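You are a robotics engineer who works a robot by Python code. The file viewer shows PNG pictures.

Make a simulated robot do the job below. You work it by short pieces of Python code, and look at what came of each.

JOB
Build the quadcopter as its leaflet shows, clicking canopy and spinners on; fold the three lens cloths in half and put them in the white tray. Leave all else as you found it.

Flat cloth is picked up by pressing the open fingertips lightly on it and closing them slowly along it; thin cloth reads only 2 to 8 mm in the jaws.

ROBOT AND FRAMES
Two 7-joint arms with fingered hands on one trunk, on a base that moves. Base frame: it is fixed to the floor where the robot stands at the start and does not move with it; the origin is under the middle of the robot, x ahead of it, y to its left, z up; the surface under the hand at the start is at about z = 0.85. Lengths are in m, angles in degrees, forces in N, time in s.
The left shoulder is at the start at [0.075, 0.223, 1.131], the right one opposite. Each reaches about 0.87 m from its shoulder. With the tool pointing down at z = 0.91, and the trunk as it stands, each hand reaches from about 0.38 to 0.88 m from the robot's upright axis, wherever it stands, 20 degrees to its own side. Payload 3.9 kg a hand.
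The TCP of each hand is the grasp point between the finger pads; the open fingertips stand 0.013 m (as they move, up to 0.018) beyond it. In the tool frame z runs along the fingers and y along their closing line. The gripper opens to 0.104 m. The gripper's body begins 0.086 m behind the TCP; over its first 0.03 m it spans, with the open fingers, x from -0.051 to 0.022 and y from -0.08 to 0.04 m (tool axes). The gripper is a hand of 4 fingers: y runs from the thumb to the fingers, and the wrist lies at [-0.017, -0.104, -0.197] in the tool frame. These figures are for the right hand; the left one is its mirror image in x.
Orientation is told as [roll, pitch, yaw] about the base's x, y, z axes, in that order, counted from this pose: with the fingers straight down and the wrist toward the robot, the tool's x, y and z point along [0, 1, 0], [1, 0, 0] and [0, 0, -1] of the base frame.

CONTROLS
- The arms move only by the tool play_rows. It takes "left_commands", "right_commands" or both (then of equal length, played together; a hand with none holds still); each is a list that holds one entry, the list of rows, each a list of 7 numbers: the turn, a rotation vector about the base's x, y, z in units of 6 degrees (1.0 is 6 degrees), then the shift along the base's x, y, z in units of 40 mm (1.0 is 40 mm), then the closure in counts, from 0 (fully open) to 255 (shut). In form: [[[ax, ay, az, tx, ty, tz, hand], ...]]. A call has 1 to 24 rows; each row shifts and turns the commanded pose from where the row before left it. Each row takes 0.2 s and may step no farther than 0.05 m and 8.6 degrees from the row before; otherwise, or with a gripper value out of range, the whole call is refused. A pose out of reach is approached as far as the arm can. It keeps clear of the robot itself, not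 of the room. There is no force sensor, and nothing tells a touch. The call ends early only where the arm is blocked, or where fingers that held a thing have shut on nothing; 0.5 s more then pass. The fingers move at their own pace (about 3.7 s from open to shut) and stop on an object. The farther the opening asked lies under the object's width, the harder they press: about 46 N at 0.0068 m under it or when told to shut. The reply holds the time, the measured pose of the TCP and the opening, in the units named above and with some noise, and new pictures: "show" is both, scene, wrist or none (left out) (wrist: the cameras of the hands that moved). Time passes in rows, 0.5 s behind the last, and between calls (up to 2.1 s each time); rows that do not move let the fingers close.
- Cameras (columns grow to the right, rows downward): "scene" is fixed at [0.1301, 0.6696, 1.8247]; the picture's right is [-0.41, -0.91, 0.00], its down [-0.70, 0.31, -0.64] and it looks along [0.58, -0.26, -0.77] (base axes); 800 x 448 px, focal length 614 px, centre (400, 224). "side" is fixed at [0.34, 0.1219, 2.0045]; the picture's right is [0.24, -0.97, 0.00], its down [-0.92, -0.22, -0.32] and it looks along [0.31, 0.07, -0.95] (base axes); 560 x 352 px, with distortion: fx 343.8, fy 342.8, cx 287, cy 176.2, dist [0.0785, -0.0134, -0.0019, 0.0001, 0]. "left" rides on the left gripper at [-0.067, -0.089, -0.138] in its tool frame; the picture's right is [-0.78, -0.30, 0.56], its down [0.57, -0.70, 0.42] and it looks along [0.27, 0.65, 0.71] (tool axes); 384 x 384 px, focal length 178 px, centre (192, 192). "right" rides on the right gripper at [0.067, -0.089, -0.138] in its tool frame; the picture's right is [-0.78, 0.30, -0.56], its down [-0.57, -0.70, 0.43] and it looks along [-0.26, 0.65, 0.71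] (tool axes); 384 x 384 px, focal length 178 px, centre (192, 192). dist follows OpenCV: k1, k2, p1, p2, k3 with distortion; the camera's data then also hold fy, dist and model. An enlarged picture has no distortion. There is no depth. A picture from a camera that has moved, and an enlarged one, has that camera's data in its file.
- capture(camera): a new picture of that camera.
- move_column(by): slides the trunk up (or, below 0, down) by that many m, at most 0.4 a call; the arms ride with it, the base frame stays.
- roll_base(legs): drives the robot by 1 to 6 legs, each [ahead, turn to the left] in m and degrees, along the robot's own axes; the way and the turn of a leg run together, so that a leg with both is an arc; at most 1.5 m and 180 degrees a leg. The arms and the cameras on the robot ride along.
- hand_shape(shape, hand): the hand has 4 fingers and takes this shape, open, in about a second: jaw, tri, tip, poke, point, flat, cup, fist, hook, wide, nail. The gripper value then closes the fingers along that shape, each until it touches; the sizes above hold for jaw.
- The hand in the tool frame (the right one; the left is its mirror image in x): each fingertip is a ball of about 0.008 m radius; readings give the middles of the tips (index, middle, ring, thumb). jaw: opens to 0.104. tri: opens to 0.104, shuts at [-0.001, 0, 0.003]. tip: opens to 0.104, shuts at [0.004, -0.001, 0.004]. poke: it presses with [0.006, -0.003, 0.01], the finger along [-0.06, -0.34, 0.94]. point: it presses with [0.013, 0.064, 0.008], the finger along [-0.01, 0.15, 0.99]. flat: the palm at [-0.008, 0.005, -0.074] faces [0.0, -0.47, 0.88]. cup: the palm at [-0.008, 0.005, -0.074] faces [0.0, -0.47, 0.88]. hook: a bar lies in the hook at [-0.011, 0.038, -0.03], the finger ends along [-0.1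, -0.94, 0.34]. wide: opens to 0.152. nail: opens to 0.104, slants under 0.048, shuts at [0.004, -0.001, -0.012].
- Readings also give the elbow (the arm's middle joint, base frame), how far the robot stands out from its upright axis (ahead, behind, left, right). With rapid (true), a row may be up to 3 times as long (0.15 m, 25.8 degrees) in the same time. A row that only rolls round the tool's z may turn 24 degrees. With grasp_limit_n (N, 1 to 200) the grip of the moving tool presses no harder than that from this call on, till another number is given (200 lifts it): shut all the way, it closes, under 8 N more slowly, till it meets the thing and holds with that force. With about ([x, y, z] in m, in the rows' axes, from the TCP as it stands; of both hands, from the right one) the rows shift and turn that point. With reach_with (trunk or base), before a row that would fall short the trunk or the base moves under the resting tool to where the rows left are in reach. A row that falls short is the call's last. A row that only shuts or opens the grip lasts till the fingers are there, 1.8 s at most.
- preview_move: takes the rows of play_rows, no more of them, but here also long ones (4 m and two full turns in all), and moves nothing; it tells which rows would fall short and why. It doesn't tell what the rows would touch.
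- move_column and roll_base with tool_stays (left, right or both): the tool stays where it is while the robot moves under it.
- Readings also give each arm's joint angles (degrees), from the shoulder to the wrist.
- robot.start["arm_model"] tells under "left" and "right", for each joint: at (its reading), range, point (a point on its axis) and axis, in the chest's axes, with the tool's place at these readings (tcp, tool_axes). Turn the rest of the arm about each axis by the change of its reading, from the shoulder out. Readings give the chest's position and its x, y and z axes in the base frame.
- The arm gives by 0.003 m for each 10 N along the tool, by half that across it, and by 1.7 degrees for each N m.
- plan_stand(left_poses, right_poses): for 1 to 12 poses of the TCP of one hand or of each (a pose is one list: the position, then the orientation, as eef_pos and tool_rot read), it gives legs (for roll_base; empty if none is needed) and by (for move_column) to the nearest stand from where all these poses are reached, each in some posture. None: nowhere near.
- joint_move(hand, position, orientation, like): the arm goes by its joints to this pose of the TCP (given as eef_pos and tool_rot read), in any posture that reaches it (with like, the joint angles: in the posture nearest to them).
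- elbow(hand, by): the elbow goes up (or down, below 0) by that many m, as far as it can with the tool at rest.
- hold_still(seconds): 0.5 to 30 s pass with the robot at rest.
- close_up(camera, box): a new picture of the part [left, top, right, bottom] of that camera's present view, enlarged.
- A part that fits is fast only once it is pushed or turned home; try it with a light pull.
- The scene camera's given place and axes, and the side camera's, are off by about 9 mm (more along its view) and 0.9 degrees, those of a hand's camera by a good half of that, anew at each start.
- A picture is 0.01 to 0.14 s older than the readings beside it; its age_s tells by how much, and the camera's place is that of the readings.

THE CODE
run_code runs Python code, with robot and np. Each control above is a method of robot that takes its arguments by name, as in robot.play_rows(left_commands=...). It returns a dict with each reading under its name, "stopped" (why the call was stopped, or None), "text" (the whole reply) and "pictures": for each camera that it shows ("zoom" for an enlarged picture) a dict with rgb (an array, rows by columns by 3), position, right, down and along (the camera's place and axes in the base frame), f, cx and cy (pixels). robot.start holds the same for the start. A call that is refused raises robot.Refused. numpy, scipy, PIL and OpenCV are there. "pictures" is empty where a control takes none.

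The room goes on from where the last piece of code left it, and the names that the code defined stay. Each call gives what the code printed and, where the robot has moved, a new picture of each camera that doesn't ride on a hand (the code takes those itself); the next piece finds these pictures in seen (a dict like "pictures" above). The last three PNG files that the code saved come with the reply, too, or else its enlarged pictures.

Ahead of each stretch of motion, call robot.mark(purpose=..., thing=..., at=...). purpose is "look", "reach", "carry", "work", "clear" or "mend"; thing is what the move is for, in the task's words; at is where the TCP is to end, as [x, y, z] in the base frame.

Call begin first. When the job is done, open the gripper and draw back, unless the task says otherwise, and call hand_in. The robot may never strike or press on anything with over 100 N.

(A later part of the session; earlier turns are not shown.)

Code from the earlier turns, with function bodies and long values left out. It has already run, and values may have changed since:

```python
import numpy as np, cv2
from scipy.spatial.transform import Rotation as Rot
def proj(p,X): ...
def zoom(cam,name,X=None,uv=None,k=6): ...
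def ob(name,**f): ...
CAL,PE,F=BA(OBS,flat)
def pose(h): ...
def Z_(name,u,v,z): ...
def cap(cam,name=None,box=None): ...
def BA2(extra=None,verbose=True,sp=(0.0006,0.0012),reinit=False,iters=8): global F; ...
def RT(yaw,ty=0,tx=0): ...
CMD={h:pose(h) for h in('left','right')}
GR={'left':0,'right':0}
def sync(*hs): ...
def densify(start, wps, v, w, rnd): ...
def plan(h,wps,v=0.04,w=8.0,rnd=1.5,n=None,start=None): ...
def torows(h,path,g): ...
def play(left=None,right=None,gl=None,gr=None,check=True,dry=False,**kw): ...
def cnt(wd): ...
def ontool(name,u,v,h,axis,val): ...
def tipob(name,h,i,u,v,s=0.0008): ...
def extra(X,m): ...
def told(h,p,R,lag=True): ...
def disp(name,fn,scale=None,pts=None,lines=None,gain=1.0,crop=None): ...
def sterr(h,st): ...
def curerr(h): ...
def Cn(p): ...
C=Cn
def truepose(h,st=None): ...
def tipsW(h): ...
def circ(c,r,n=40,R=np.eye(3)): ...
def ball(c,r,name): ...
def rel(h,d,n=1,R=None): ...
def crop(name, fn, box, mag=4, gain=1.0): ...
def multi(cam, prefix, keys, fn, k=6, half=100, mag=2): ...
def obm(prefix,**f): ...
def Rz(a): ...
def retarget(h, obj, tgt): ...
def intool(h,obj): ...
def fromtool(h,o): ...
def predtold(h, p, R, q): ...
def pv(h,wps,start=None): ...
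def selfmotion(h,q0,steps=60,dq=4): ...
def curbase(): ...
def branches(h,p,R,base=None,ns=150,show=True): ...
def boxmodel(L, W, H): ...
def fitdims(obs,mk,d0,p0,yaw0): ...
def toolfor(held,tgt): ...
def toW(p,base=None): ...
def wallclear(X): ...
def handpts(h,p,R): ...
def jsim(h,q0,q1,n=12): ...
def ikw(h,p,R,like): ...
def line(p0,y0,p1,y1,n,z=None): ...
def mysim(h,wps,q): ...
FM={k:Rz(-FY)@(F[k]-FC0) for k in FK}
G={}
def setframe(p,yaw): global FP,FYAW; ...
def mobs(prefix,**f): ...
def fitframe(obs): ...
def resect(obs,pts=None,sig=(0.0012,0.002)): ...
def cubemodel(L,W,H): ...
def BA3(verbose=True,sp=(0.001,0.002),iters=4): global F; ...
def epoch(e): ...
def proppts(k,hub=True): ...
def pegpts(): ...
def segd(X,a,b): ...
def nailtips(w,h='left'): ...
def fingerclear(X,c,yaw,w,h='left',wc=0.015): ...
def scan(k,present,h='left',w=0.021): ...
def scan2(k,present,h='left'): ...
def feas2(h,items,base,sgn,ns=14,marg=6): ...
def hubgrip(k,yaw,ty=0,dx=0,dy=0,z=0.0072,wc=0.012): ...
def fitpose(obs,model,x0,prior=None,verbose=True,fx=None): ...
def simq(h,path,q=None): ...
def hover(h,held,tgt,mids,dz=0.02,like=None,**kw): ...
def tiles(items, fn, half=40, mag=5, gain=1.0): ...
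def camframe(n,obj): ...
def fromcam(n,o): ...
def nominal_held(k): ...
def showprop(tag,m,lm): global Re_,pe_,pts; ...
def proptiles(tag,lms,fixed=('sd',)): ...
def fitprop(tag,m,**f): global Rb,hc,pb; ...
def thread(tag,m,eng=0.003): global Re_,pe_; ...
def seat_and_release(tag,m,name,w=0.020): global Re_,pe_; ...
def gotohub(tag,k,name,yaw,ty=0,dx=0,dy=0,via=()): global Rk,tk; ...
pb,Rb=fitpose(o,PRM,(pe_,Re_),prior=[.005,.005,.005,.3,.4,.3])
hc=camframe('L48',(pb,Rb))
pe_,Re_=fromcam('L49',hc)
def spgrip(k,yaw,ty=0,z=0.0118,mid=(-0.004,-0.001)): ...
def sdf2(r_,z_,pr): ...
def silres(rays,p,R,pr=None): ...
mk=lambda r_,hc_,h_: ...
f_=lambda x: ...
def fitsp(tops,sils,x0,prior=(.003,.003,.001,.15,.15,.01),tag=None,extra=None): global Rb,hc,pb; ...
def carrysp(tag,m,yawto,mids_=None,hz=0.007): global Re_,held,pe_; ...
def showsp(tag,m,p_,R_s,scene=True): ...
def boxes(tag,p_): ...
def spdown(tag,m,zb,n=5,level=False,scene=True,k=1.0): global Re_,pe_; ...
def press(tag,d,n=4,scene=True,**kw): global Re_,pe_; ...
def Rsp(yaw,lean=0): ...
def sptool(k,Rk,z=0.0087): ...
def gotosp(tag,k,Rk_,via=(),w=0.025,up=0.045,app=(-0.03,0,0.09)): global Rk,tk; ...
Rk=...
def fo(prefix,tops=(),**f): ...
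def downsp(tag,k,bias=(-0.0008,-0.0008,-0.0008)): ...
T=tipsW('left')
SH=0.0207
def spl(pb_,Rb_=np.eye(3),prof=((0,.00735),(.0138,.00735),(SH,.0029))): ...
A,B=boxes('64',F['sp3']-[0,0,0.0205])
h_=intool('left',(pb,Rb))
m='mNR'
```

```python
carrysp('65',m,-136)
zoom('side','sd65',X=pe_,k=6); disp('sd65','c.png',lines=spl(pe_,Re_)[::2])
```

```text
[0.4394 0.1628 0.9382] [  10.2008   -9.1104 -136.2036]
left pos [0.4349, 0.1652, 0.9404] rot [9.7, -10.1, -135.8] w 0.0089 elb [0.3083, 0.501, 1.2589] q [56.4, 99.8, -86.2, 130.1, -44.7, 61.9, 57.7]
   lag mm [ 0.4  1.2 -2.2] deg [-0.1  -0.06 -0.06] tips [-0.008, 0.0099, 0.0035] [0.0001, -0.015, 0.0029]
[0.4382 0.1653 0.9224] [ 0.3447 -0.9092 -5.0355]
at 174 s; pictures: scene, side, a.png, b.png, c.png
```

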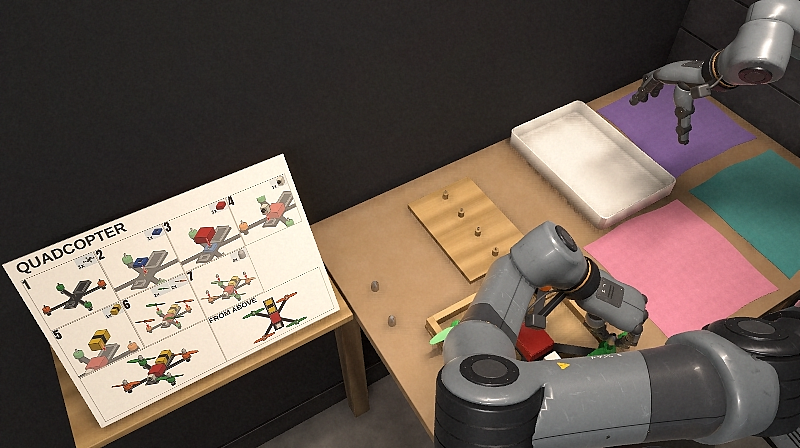

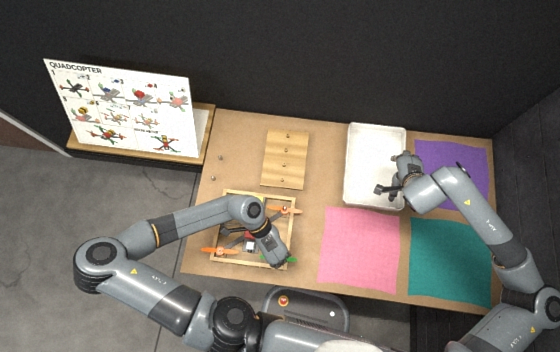

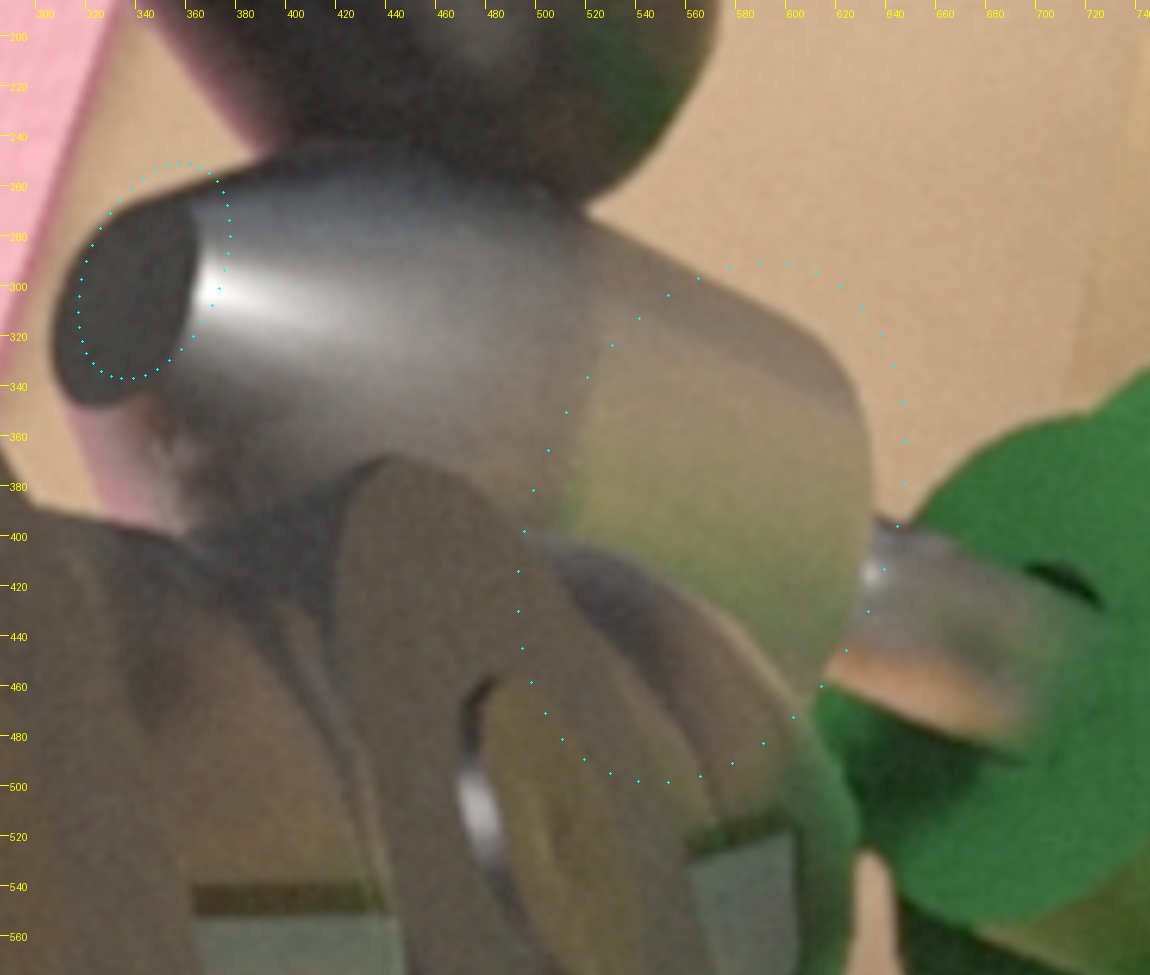

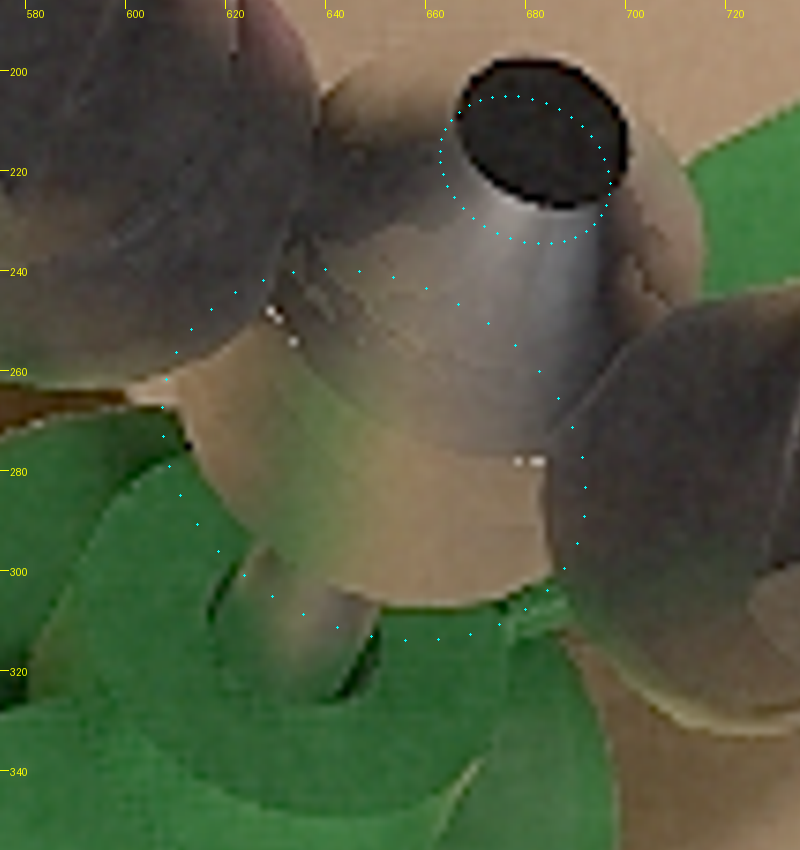

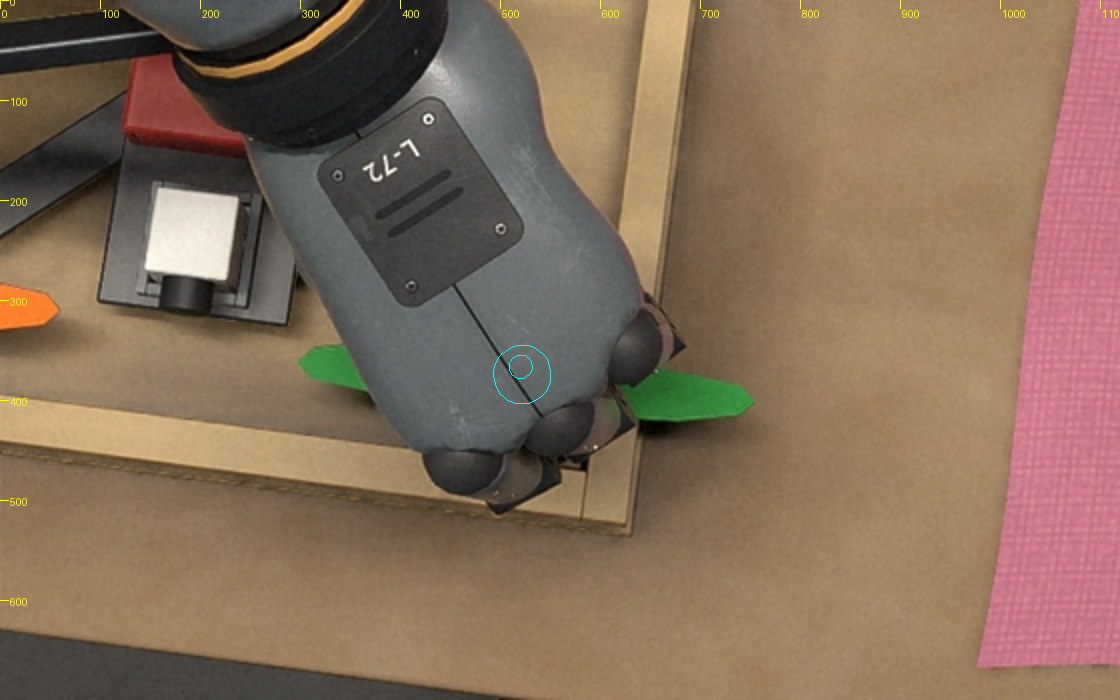

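```python
A,B=boxes('65',pe_)
fitsp({'L65':A(126,303),'sc65':B(542.5,134)},{'L65':[A(*x) for x in[(80,450),(103,515),(200,181),(255,158),(620,230),(700,272),(790,320),(850,385),(873,480),(858,590),(812,700)]],'sc65':[B(*x) for x in[(195,450),(255,540),(400,605),(500,598),(345,68),(680,170),(705,250)]]},(pe_,Re_),prior=(.003,.003,.003,.15,.15,.01),tag='L65')
print('to shaft',(G[m]-pb)*1000); h_=intool('left',(pb,Rb)); print(h_[0]+0.0095*h_[1][:,2],h_[1][:,2])
q=C(cap('left')); print({k:proj(q,F[k]).round(0) for k in F if k.endswith('3') and len(k)==4})
disp('L65','a.png',gain=1.5,lines=[circ(G[m]-[0,0,0.0083],.0075),circ(G[m]-[0,0,0.0083],.0025),circ(G[m]-[0,0,0.002],.0025)]+spl(pb,Rb)[::2])
```

```text
pos [0.4393 0.1637 0.9217] rpy [  0.57  -0.04 -69.25] sd mm [0.07 0.12 0.11] deg [0.36 0.41 0.57] res mm [-0.13  0.09  0.08  0.19]
sil mm [ 0.05  0.2   0.04  0.18  0.08  0.01 -0.09  0.01  0.12  0.14  0.25 -0.1   0.05  0.01  0.06  0.21  0.22  0.03]
axis [-0.0095 -0.0029  1.    ] tilt 0.6
to shaft [-0.7801  0.7395 -4.3601]
[-0.0007 -0.0009  0.0049] [ 0.1725  0.1676 -0.9706]
{'mFL3': array([-1839., -3276.]), 'mFR3': array([158., 438.]), 'mNL3': array([684., 259.]), 'mNR3': array([206., 231.]), 'sFL3': array([347., 319.]), 'sFR3': array([294., 302.]), 'sNR3': array([296., 259.]), 'sNL3': array([344., 267.]), 'bNL3': array([375., 515.]), 'bNR3': array([277., 429.]), 'bFR3': array([263., 673.]), 'bFL3': array([410., 975.]), 'pNL3': array([369., 269.]), 'pNR3': array([287., 257.]), 'tNL3': array([724., 248.]), 'tNR3': array([197., 227.]), 'tFL3': array([ -821., -1658.]), 'tFR3': array([144., 443.])}
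at 174 s; pictures: a.png
```

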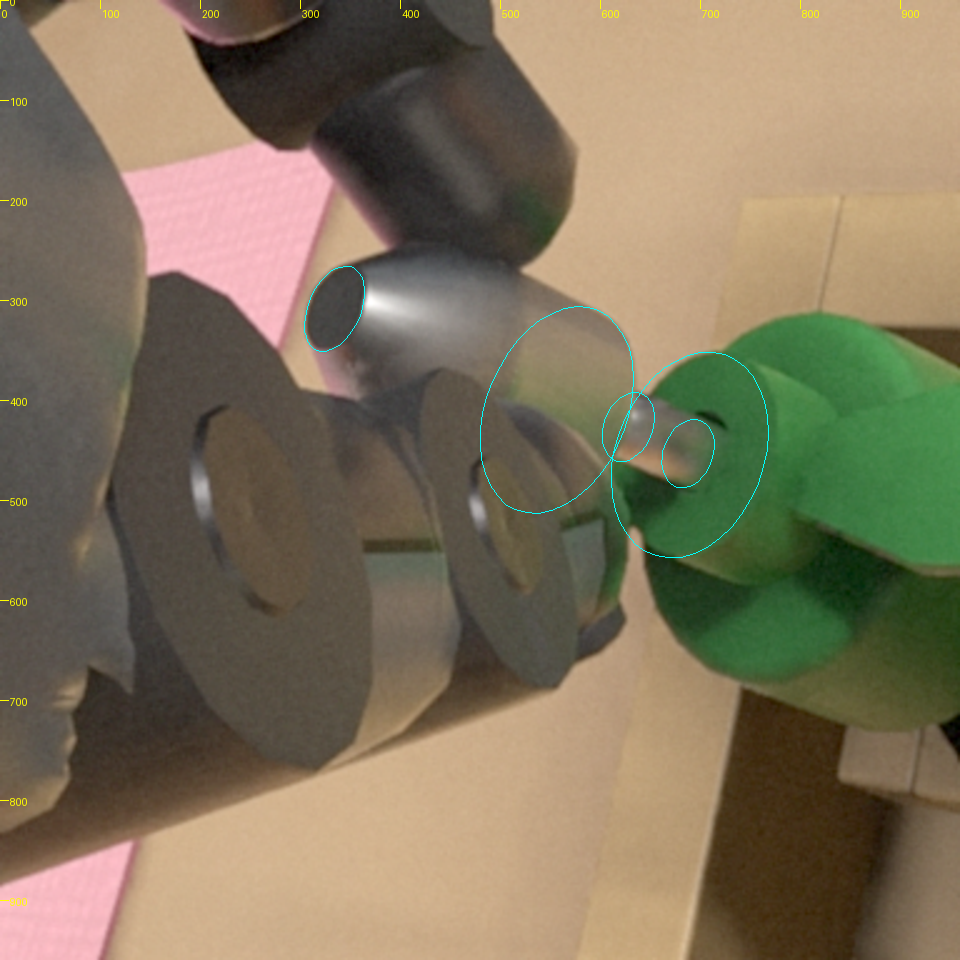

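```python
def spdown(tag,m,zb,n=5,level=False,scene=True,bias=(0,0)):
    global pe_,Re_
    zoom('left','Ltmp',X=G[m],k=6); pe_,Re_=fromcam('Ltmp',hc)
    dR=Rot.from_rotvec(np.cross(Re_[:,2],[0,0,1])).as_matrix() if level else np.eye(3)
    xy=G[m][:2]+bias
    p,R=retarget('left',(pe_,Re_),(np.array([xy[0],xy[1],pe_[2]]),dR@Re_)); dz=pe_[2]-zb
    f=np.linspace(0,1,n+1)[1:]; r=play(left=([(p,R)] if level else [])+[(p+[0,0,-dz*x],R) for x in f])
    zoom('left','Ltmp',X=G[m],k=6); pe_,Re_=fromcam('Ltmp',hc); print(pe_,(G[m]-pe_)*1000)
    showsp(tag,m,pe_,Re_,scene)
spdown('66',m,0.9115,bias=(-0.0002,0.0004))
```

```text
left pos [0.4346, 0.1663, 0.9313] rot [9.7, -10.1, -135.7] w 0.0095 elb [0.312, 0.5, 1.259] q [58.3, 99.0, -90.1, 129.3, -45.1, 60.6, 56.4]
   lag mm [ 1.1  1.2 -1.1] deg [-0.1  -0.06  0.04] tips [-0.008, 0.0099, 0.0035] [0.0001, -0.015, 0.0029]
[0.4388 0.1651 0.9126] [-0.2635 -0.6718  4.7536]
at 176 s; pictures: scene, side, a.png, b.png
```

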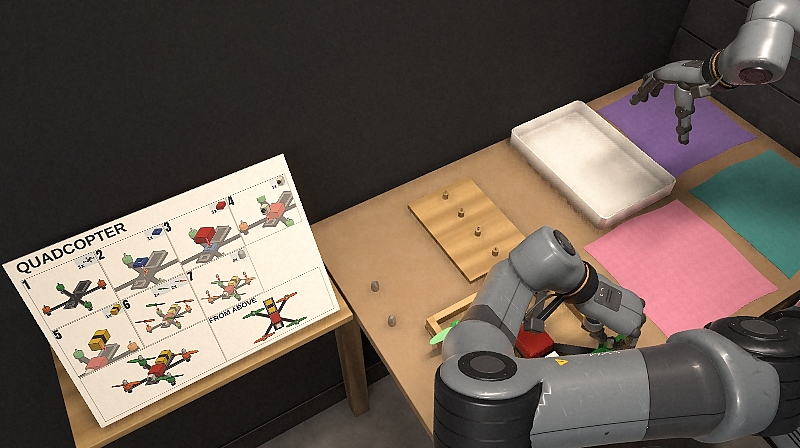

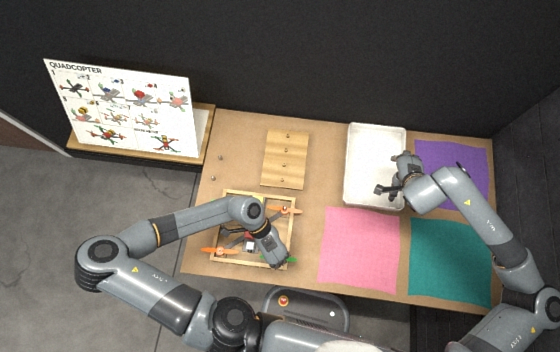

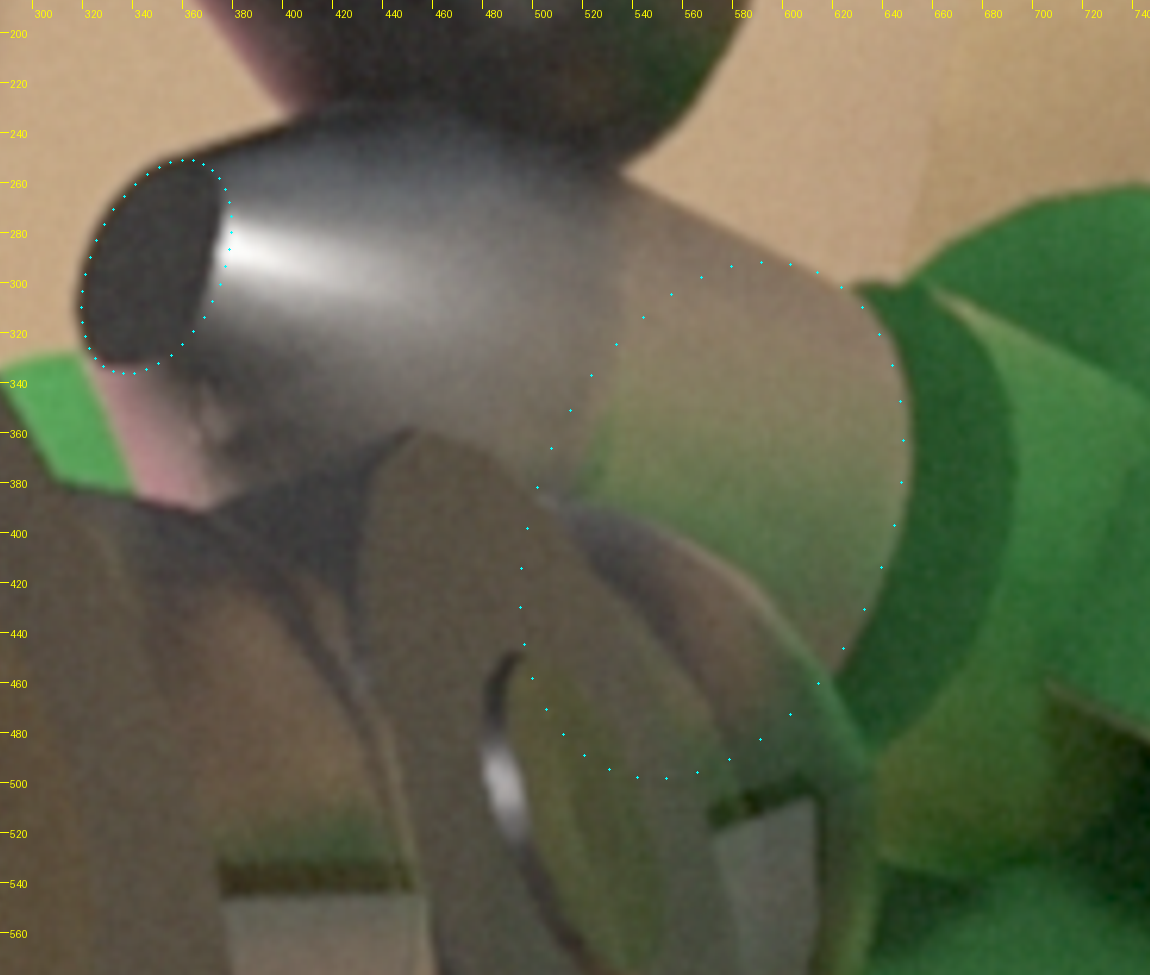

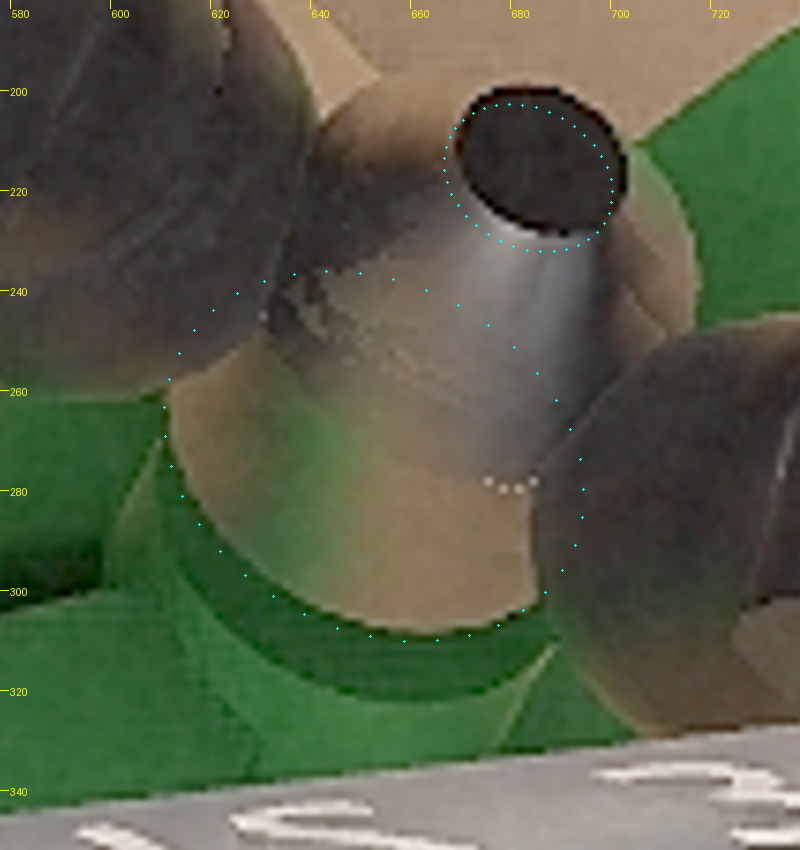

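```python
robot.mark(purpose='work',thing='spinner',at=[0.439,0.163,0.92])
P0=pose('left')[0].copy(); C0=CMD['left'][0].copy()
press('67',[0,0.0,-0.0155],8,grasp_limit_n=27)
```

```text
left pos [0.4367, 0.1725, 0.9164] rot [9.7, -9.8, -135.4] w 0.0043 elb [0.3139, 0.4999, 1.254] q [56.9, 98.0, -90.7, 127.9, -46.0, 59.5, 55.2]
   lag mm [ 3.2  7.4 -0.5] deg [ 0.11 -0.27  0.34] tips [-0.0063, -0.0083, -0.0034] [0.0045, -0.005, -0.0001]
moved [  2.1   6.2 -14.9] cmd [  0.    0.  -15.5]
[0.4409 0.1712 0.8977] [-2.3696 -6.7417 19.6438]
at 178 s; pictures: scene, side, a.png, b.png
```

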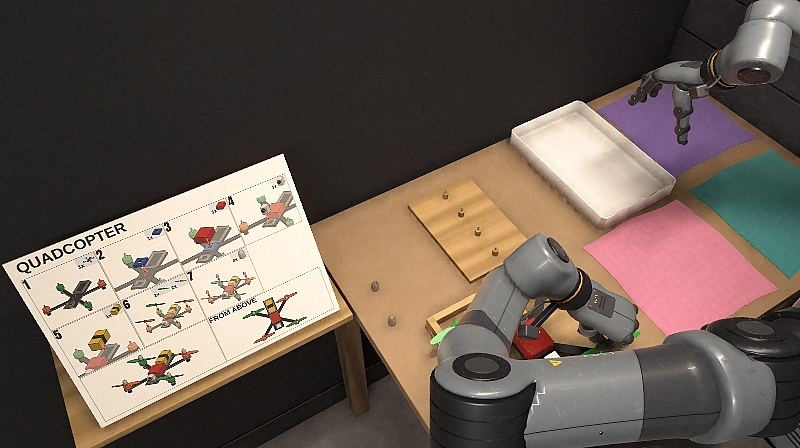

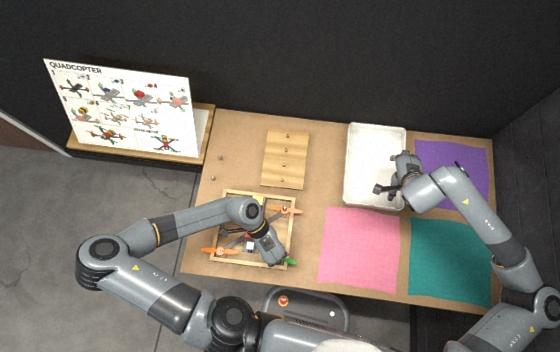

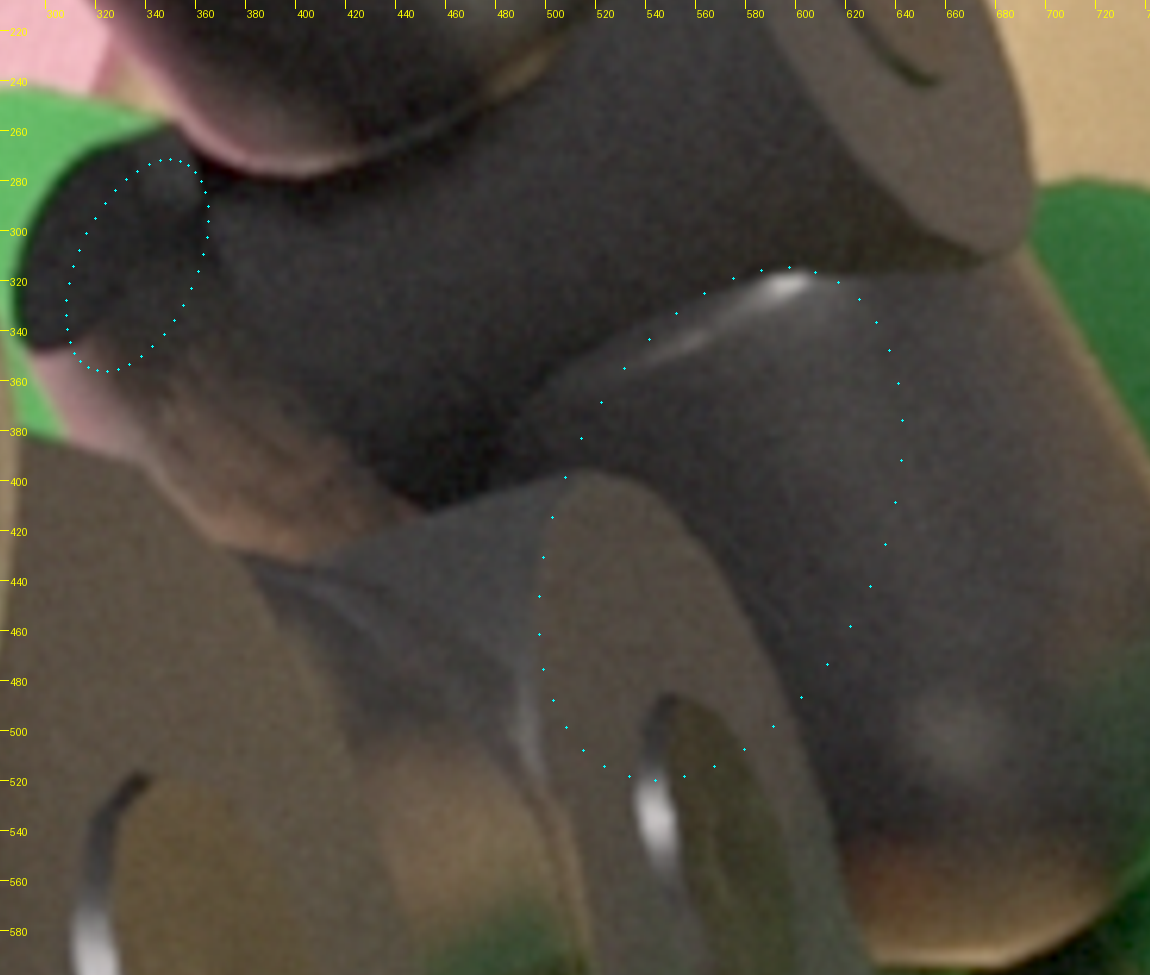

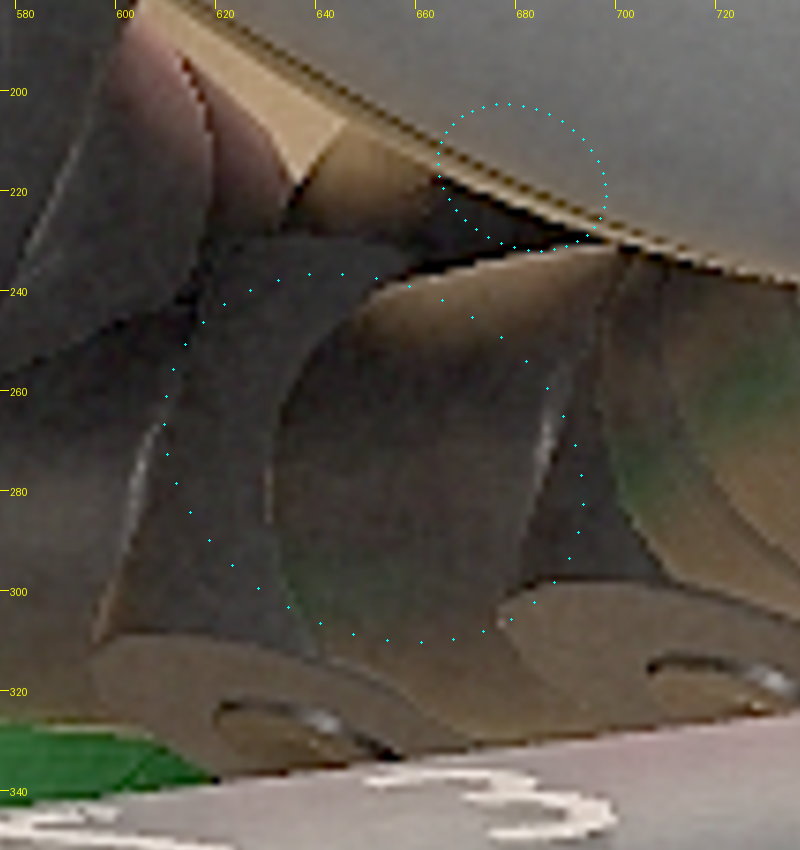

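```python
robot.mark(purpose='mend',thing='spinner',at=[0.44,0.168,0.915])
r=play(left=rel('left',[0.0005,0.0045,0.001],1)*1+rel('left',[0.0005,0.0045,0.001],1)*2,gl=cnt(0.028))
zoom('left','L68',X=G[m]+[0,0,0.002],k=4); disp('L68','a.png',gain=1.5,lines=spl(np.array([G[m][0],G[m][1],0.9090]))[::2])
zoom('scene','sc68',X=G[m],k=6); disp('sc68','b.png',gain=1.5,lines=spl(np.array([G[m][0],G[m][1],0.9090]))[::2])
zoom('side','sd68',X=FP+[0,0,0.89],k=3); disp('sd68','c.png',pts=[G[k] for k in('mNL','mNR','mFL','tFR')])
```

```text
left pos [0.4345, 0.1705, 0.9168] rot [9.6, -10.1, -135.7] w 0.0292 elb [0.3139, 0.4999, 1.254] q [56.7, 98.1, -90.7, 128.0, -45.9, 59.7, 54.8]
   lag mm [ 0.5  0.9 -1.1] deg [-0.03  0.01  0.02] tips [-0.0081, 0.0224, 0.0049] [0.0008, -0.0233, 0.0028]
at 179 s; pictures: scene, side, a.png, b.png, c.png
```

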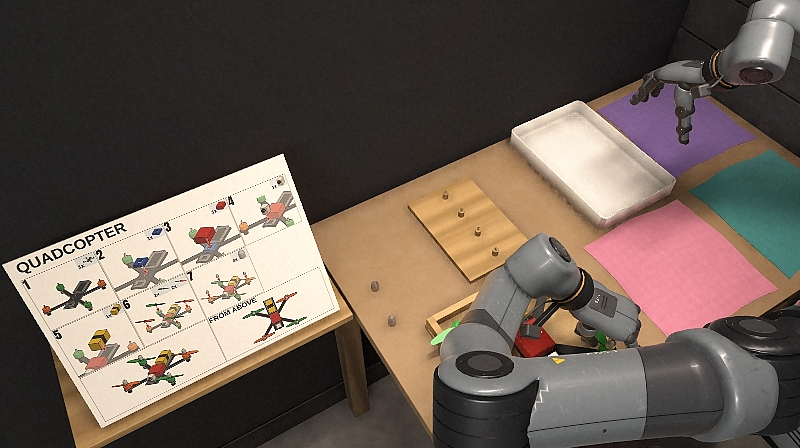

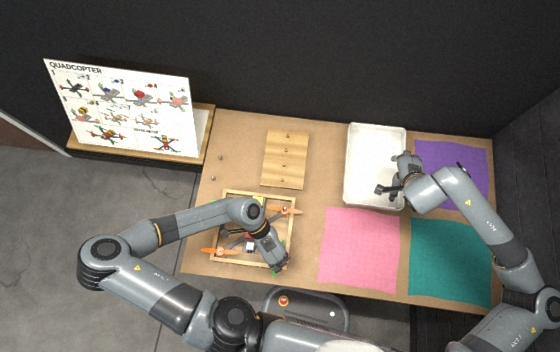

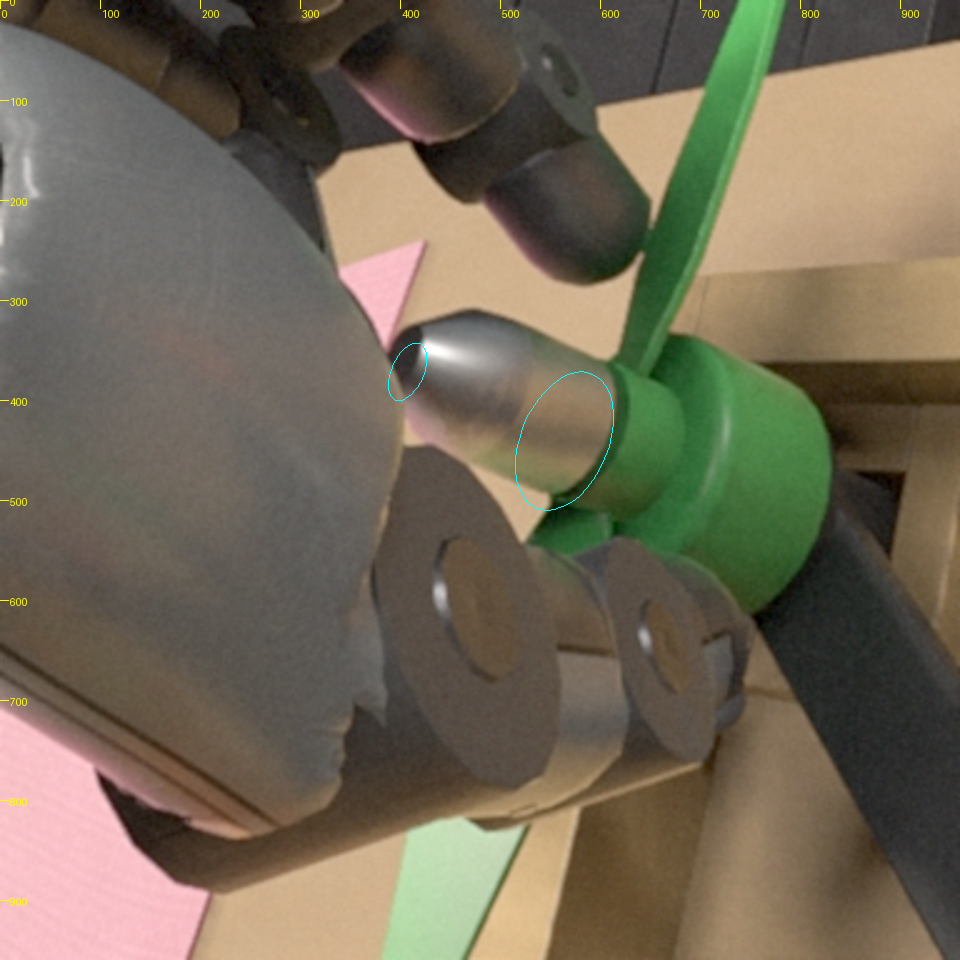

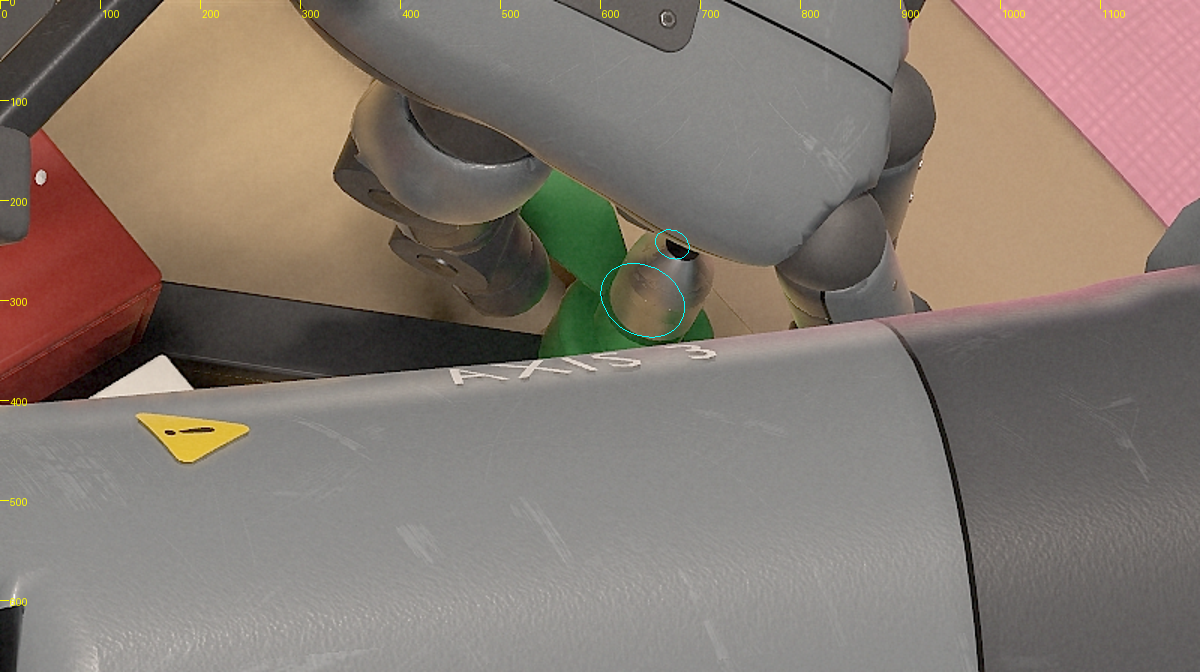

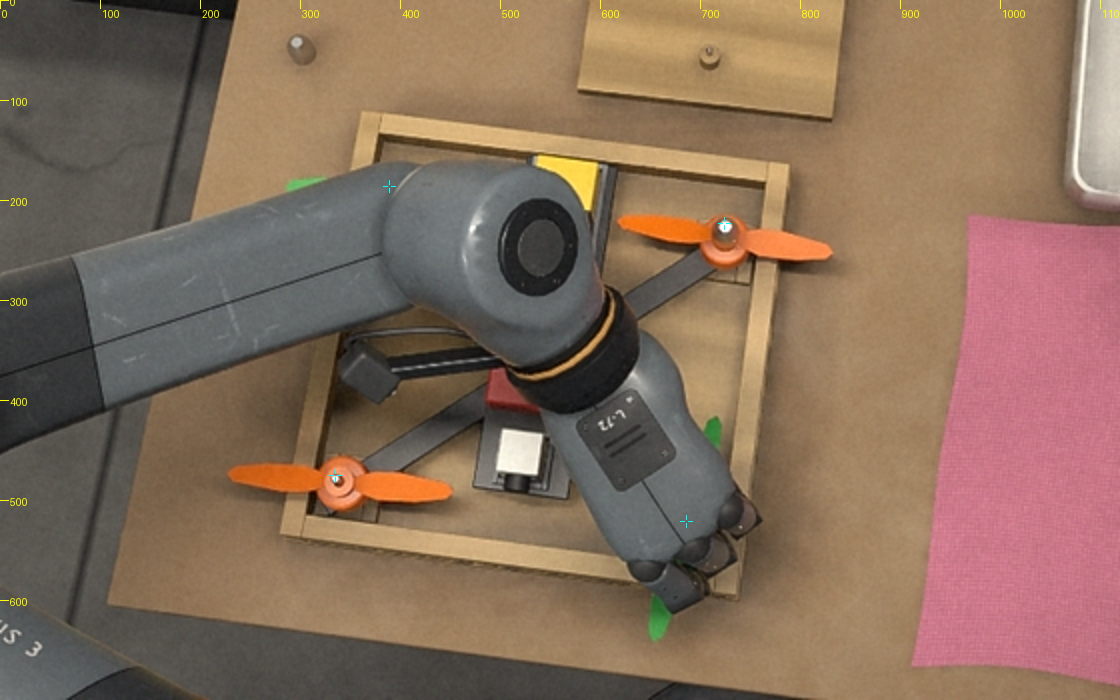

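```python
multi('side','sd69',['mNL3','tFR3'],'c.png',half=60,mag=3)
a_=Z_('sd68',715,418,0.9055); b_=Z_('sd68',657,638,0.9055); print(a_,b_,(a_+b_)/2,np.degrees(np.arctan2(*(a_-b_)[[1,0]])))
T=tipsW('left'); print(T-[G[m][0],G[m][1],0])
showsp('69',m,np.array([G[m][0]-0.001,G[m][1]-0.0015,0.910]),np.eye(3))
```

```text
[0.4952 0.1633 0.9055] [0.3792 0.165  0.9055] [0.4372 0.1641 0.9055] -0.8490681320539558
[[-0.0217 -0.0061  0.9099]
 [ 0.0089  0.0098  0.9581]
 [ 0.0258  0.0017  0.97  ]
 [ 0.0171  0.0194  0.9062]]
at 179 s; pictures: c.png, a.png, b.png
```

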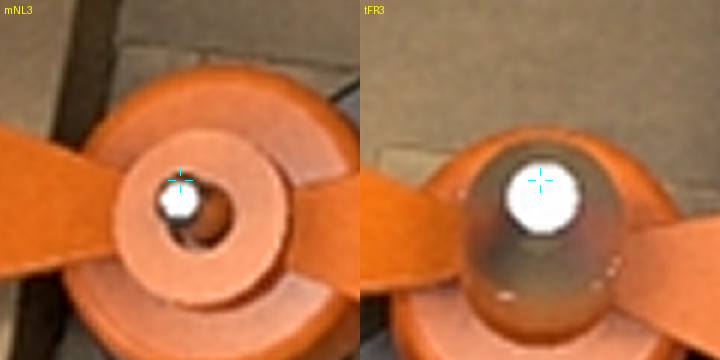

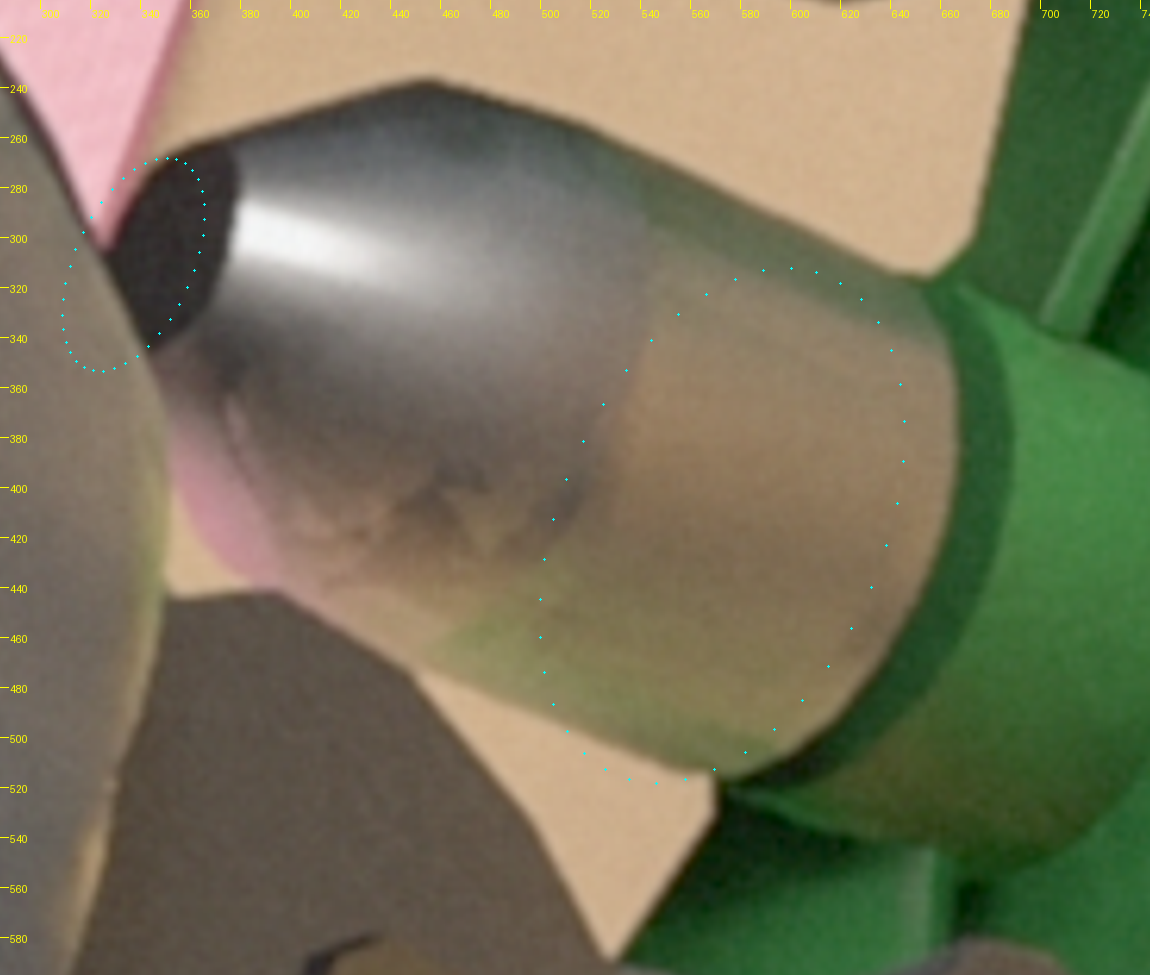

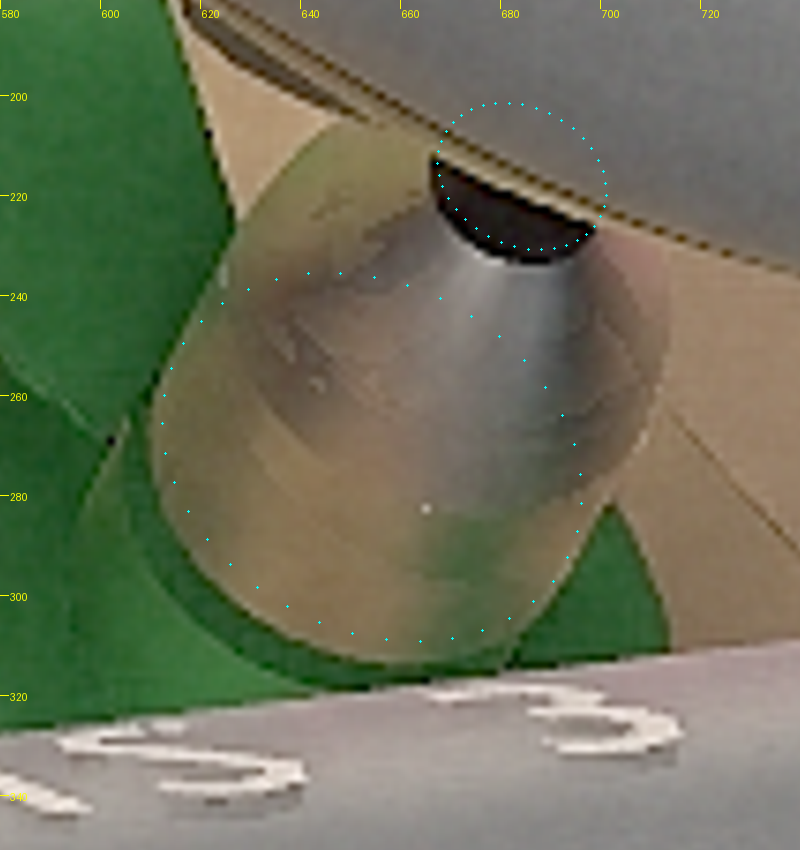

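```python
A,B=boxes('69',np.array([G[m][0]-0.001,G[m][1]-0.0015,0.910]))
fitsp({},{'L69':[A(*x) for x in[(200,140),(350,98),(430,78),(580,122),(750,205),(890,272),(958,400),(920,600),(830,725),(700,778),(560,733),(440,680),(185,520)]],'sc69':[B(*x) for x in[(300,140),(225,245),(152,420),(200,570),(400,662),(530,620),(610,500),(668,330)]]},(np.array([G[m][0]-0.001,G[m][1],0.9105]),np.eye(3)),prior=(.003,.003,.003,.1,.1,.01))
p_sp=pb.copy(); R_sp=Rb.copy()
ctr=pb+Rb@[0,0,0.004]
p_,R_f=fitpose(fo('sd69',('tFR',),mNL3=(180,200),tFR3=(543,198)),FM,(FP,Rz(FYAW)),prior=[.003,.003,1e-5,1e-5,1e-5,.05],fx=lambda p,R:((p+R@np.array(FM['mNR']))[:2]-ctr[:2])/0.0004)
setframe(p_,np.degrees(np.arctan2(R_f[1,0],R_f[0,0]))); print(G['mNR'],G['mNL'],G['mFL'])
pt,Rt=truepose('left'); c=np.array([G[m][0],G[m][1],0]); pc,Rc=CMD['left']; off=pc-pt
arc=[(c+Rz(-a)@(pt-c)+off,Rz(-a)@Rc) for a in np.linspace(0,82,12)[1:]]
print(pv('left',arc)); 
for a in arc[::2]: 
    q_=simq('left',arc[:[i for i,x in enumerate(arc) if x is a][0]+1]); print(q_.round(0),(predtold('left',a[0]-off,a[1],q_)[0]-a[0])*1000)
```

```text
pos [0.437  0.1639 0.9096] rpy [-0.25 -0.15  0.  ] sd mm [0.06 0.1  0.1 ] deg [0.64 0.39 0.57] res mm []
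sil mm [ 0.18  0.22  0.17  0.13  0.11  0.16  0.32  0.36  0.33  0.1   0.16  0.09  0.4   0.24  0.21 -0.13 -0.18 -0.22  0.06  0.33  0.09]
axis [-0.0026  0.0043  1.    ] tilt 0.3
pos [0.5039 0.2642 0.    ] rpy [ 0.   -0.    6.62] sd mm [0.22 0.22 0.01] deg [0.   0.   0.11] res mm [ 0.04 -0.08 -0.1   0.02]
frame [0.5039 0.2642 0.    ] 6.62
[0.437  0.1639 0.9173] [0.416  0.3467 0.9174] [0.571  0.3646 0.9173]
every row is in reach
[ 58.  94. -90. 126. -48.  65.  54.] [-0.332   0.9213 -1.3863]
[ 62.  87. -89. 121. -52.  75.  50.] [-0.4317  1.3655 -1.2393]
[ 65.  79. -89. 118. -56.  83.  45.] [-0.4561  1.768  -1.1809]
[ 68.  72. -90. 116. -60.  91.  40.] [-0.4355  2.1186 -1.1954]
[ 70.  66. -91. 115. -64.  98.  34.] [-0.3964  2.4228 -1.2656]
[ 73.  60. -92. 115. -69. 103.  28.] [-0.3561  2.6961 -1.3766]
at 179 s; pictures: scene, side
```

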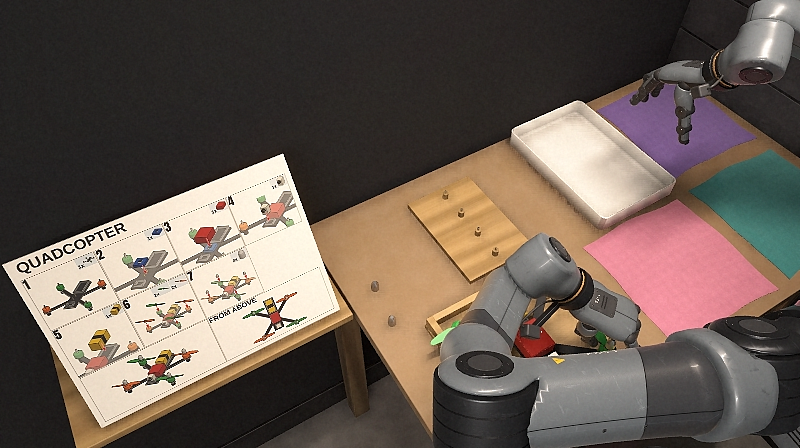

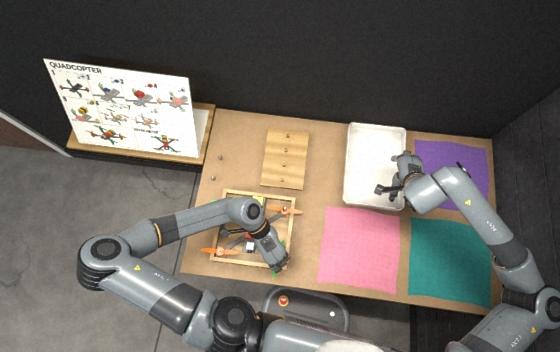

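```python
robot.mark(purpose='mend',thing='green propeller',at=[0.44,0.16,0.915])
arc=[(c+Rz(-a)@(pt-c)+off+np.array([0,0.0019,-0.0005])*a/82,Rz(-a)@Rc) for a in np.linspace(0,80,12)[1:]]
r=play(left=arc)
zoom('left','L70',X=G[m]+[0,0,0.002],k=3); disp('L70','a.png',gain=1.5,lines=spl(np.array([G[m][0],G[m][1],0.9096]))[::2])
zoom('scene','sc70',X=G[m],k=6); disp('sc70','b.png',gain=1.5,lines=spl(np.array([G[m][0],G[m][1],0.9096]))[::2])
zoom('side','sd70',X=FP+[0,0,0.89],k=3); disp('sd70','c.png',pts=[G[k] for k in('mNL','mNR','mFL','tFR')])
```

```text
left pos [0.4389, 0.1665, 0.9166] rot [9.8, -9.8, 144.3] w 0.0281 elb [0.47, 0.4121, 1.2033] q [72.3, 61.8, -91.4, 114.7, -69.2, 102.4, 28.4]
   lag mm [ 1.   0.8 -0.8] deg [-0.33 -0.1   0.06] tips [-0.0094, 0.0207, 0.0037] [0.0008, -0.0233, 0.0028]
at 182 s; pictures: scene, side, a.png, b.png, c.png
```

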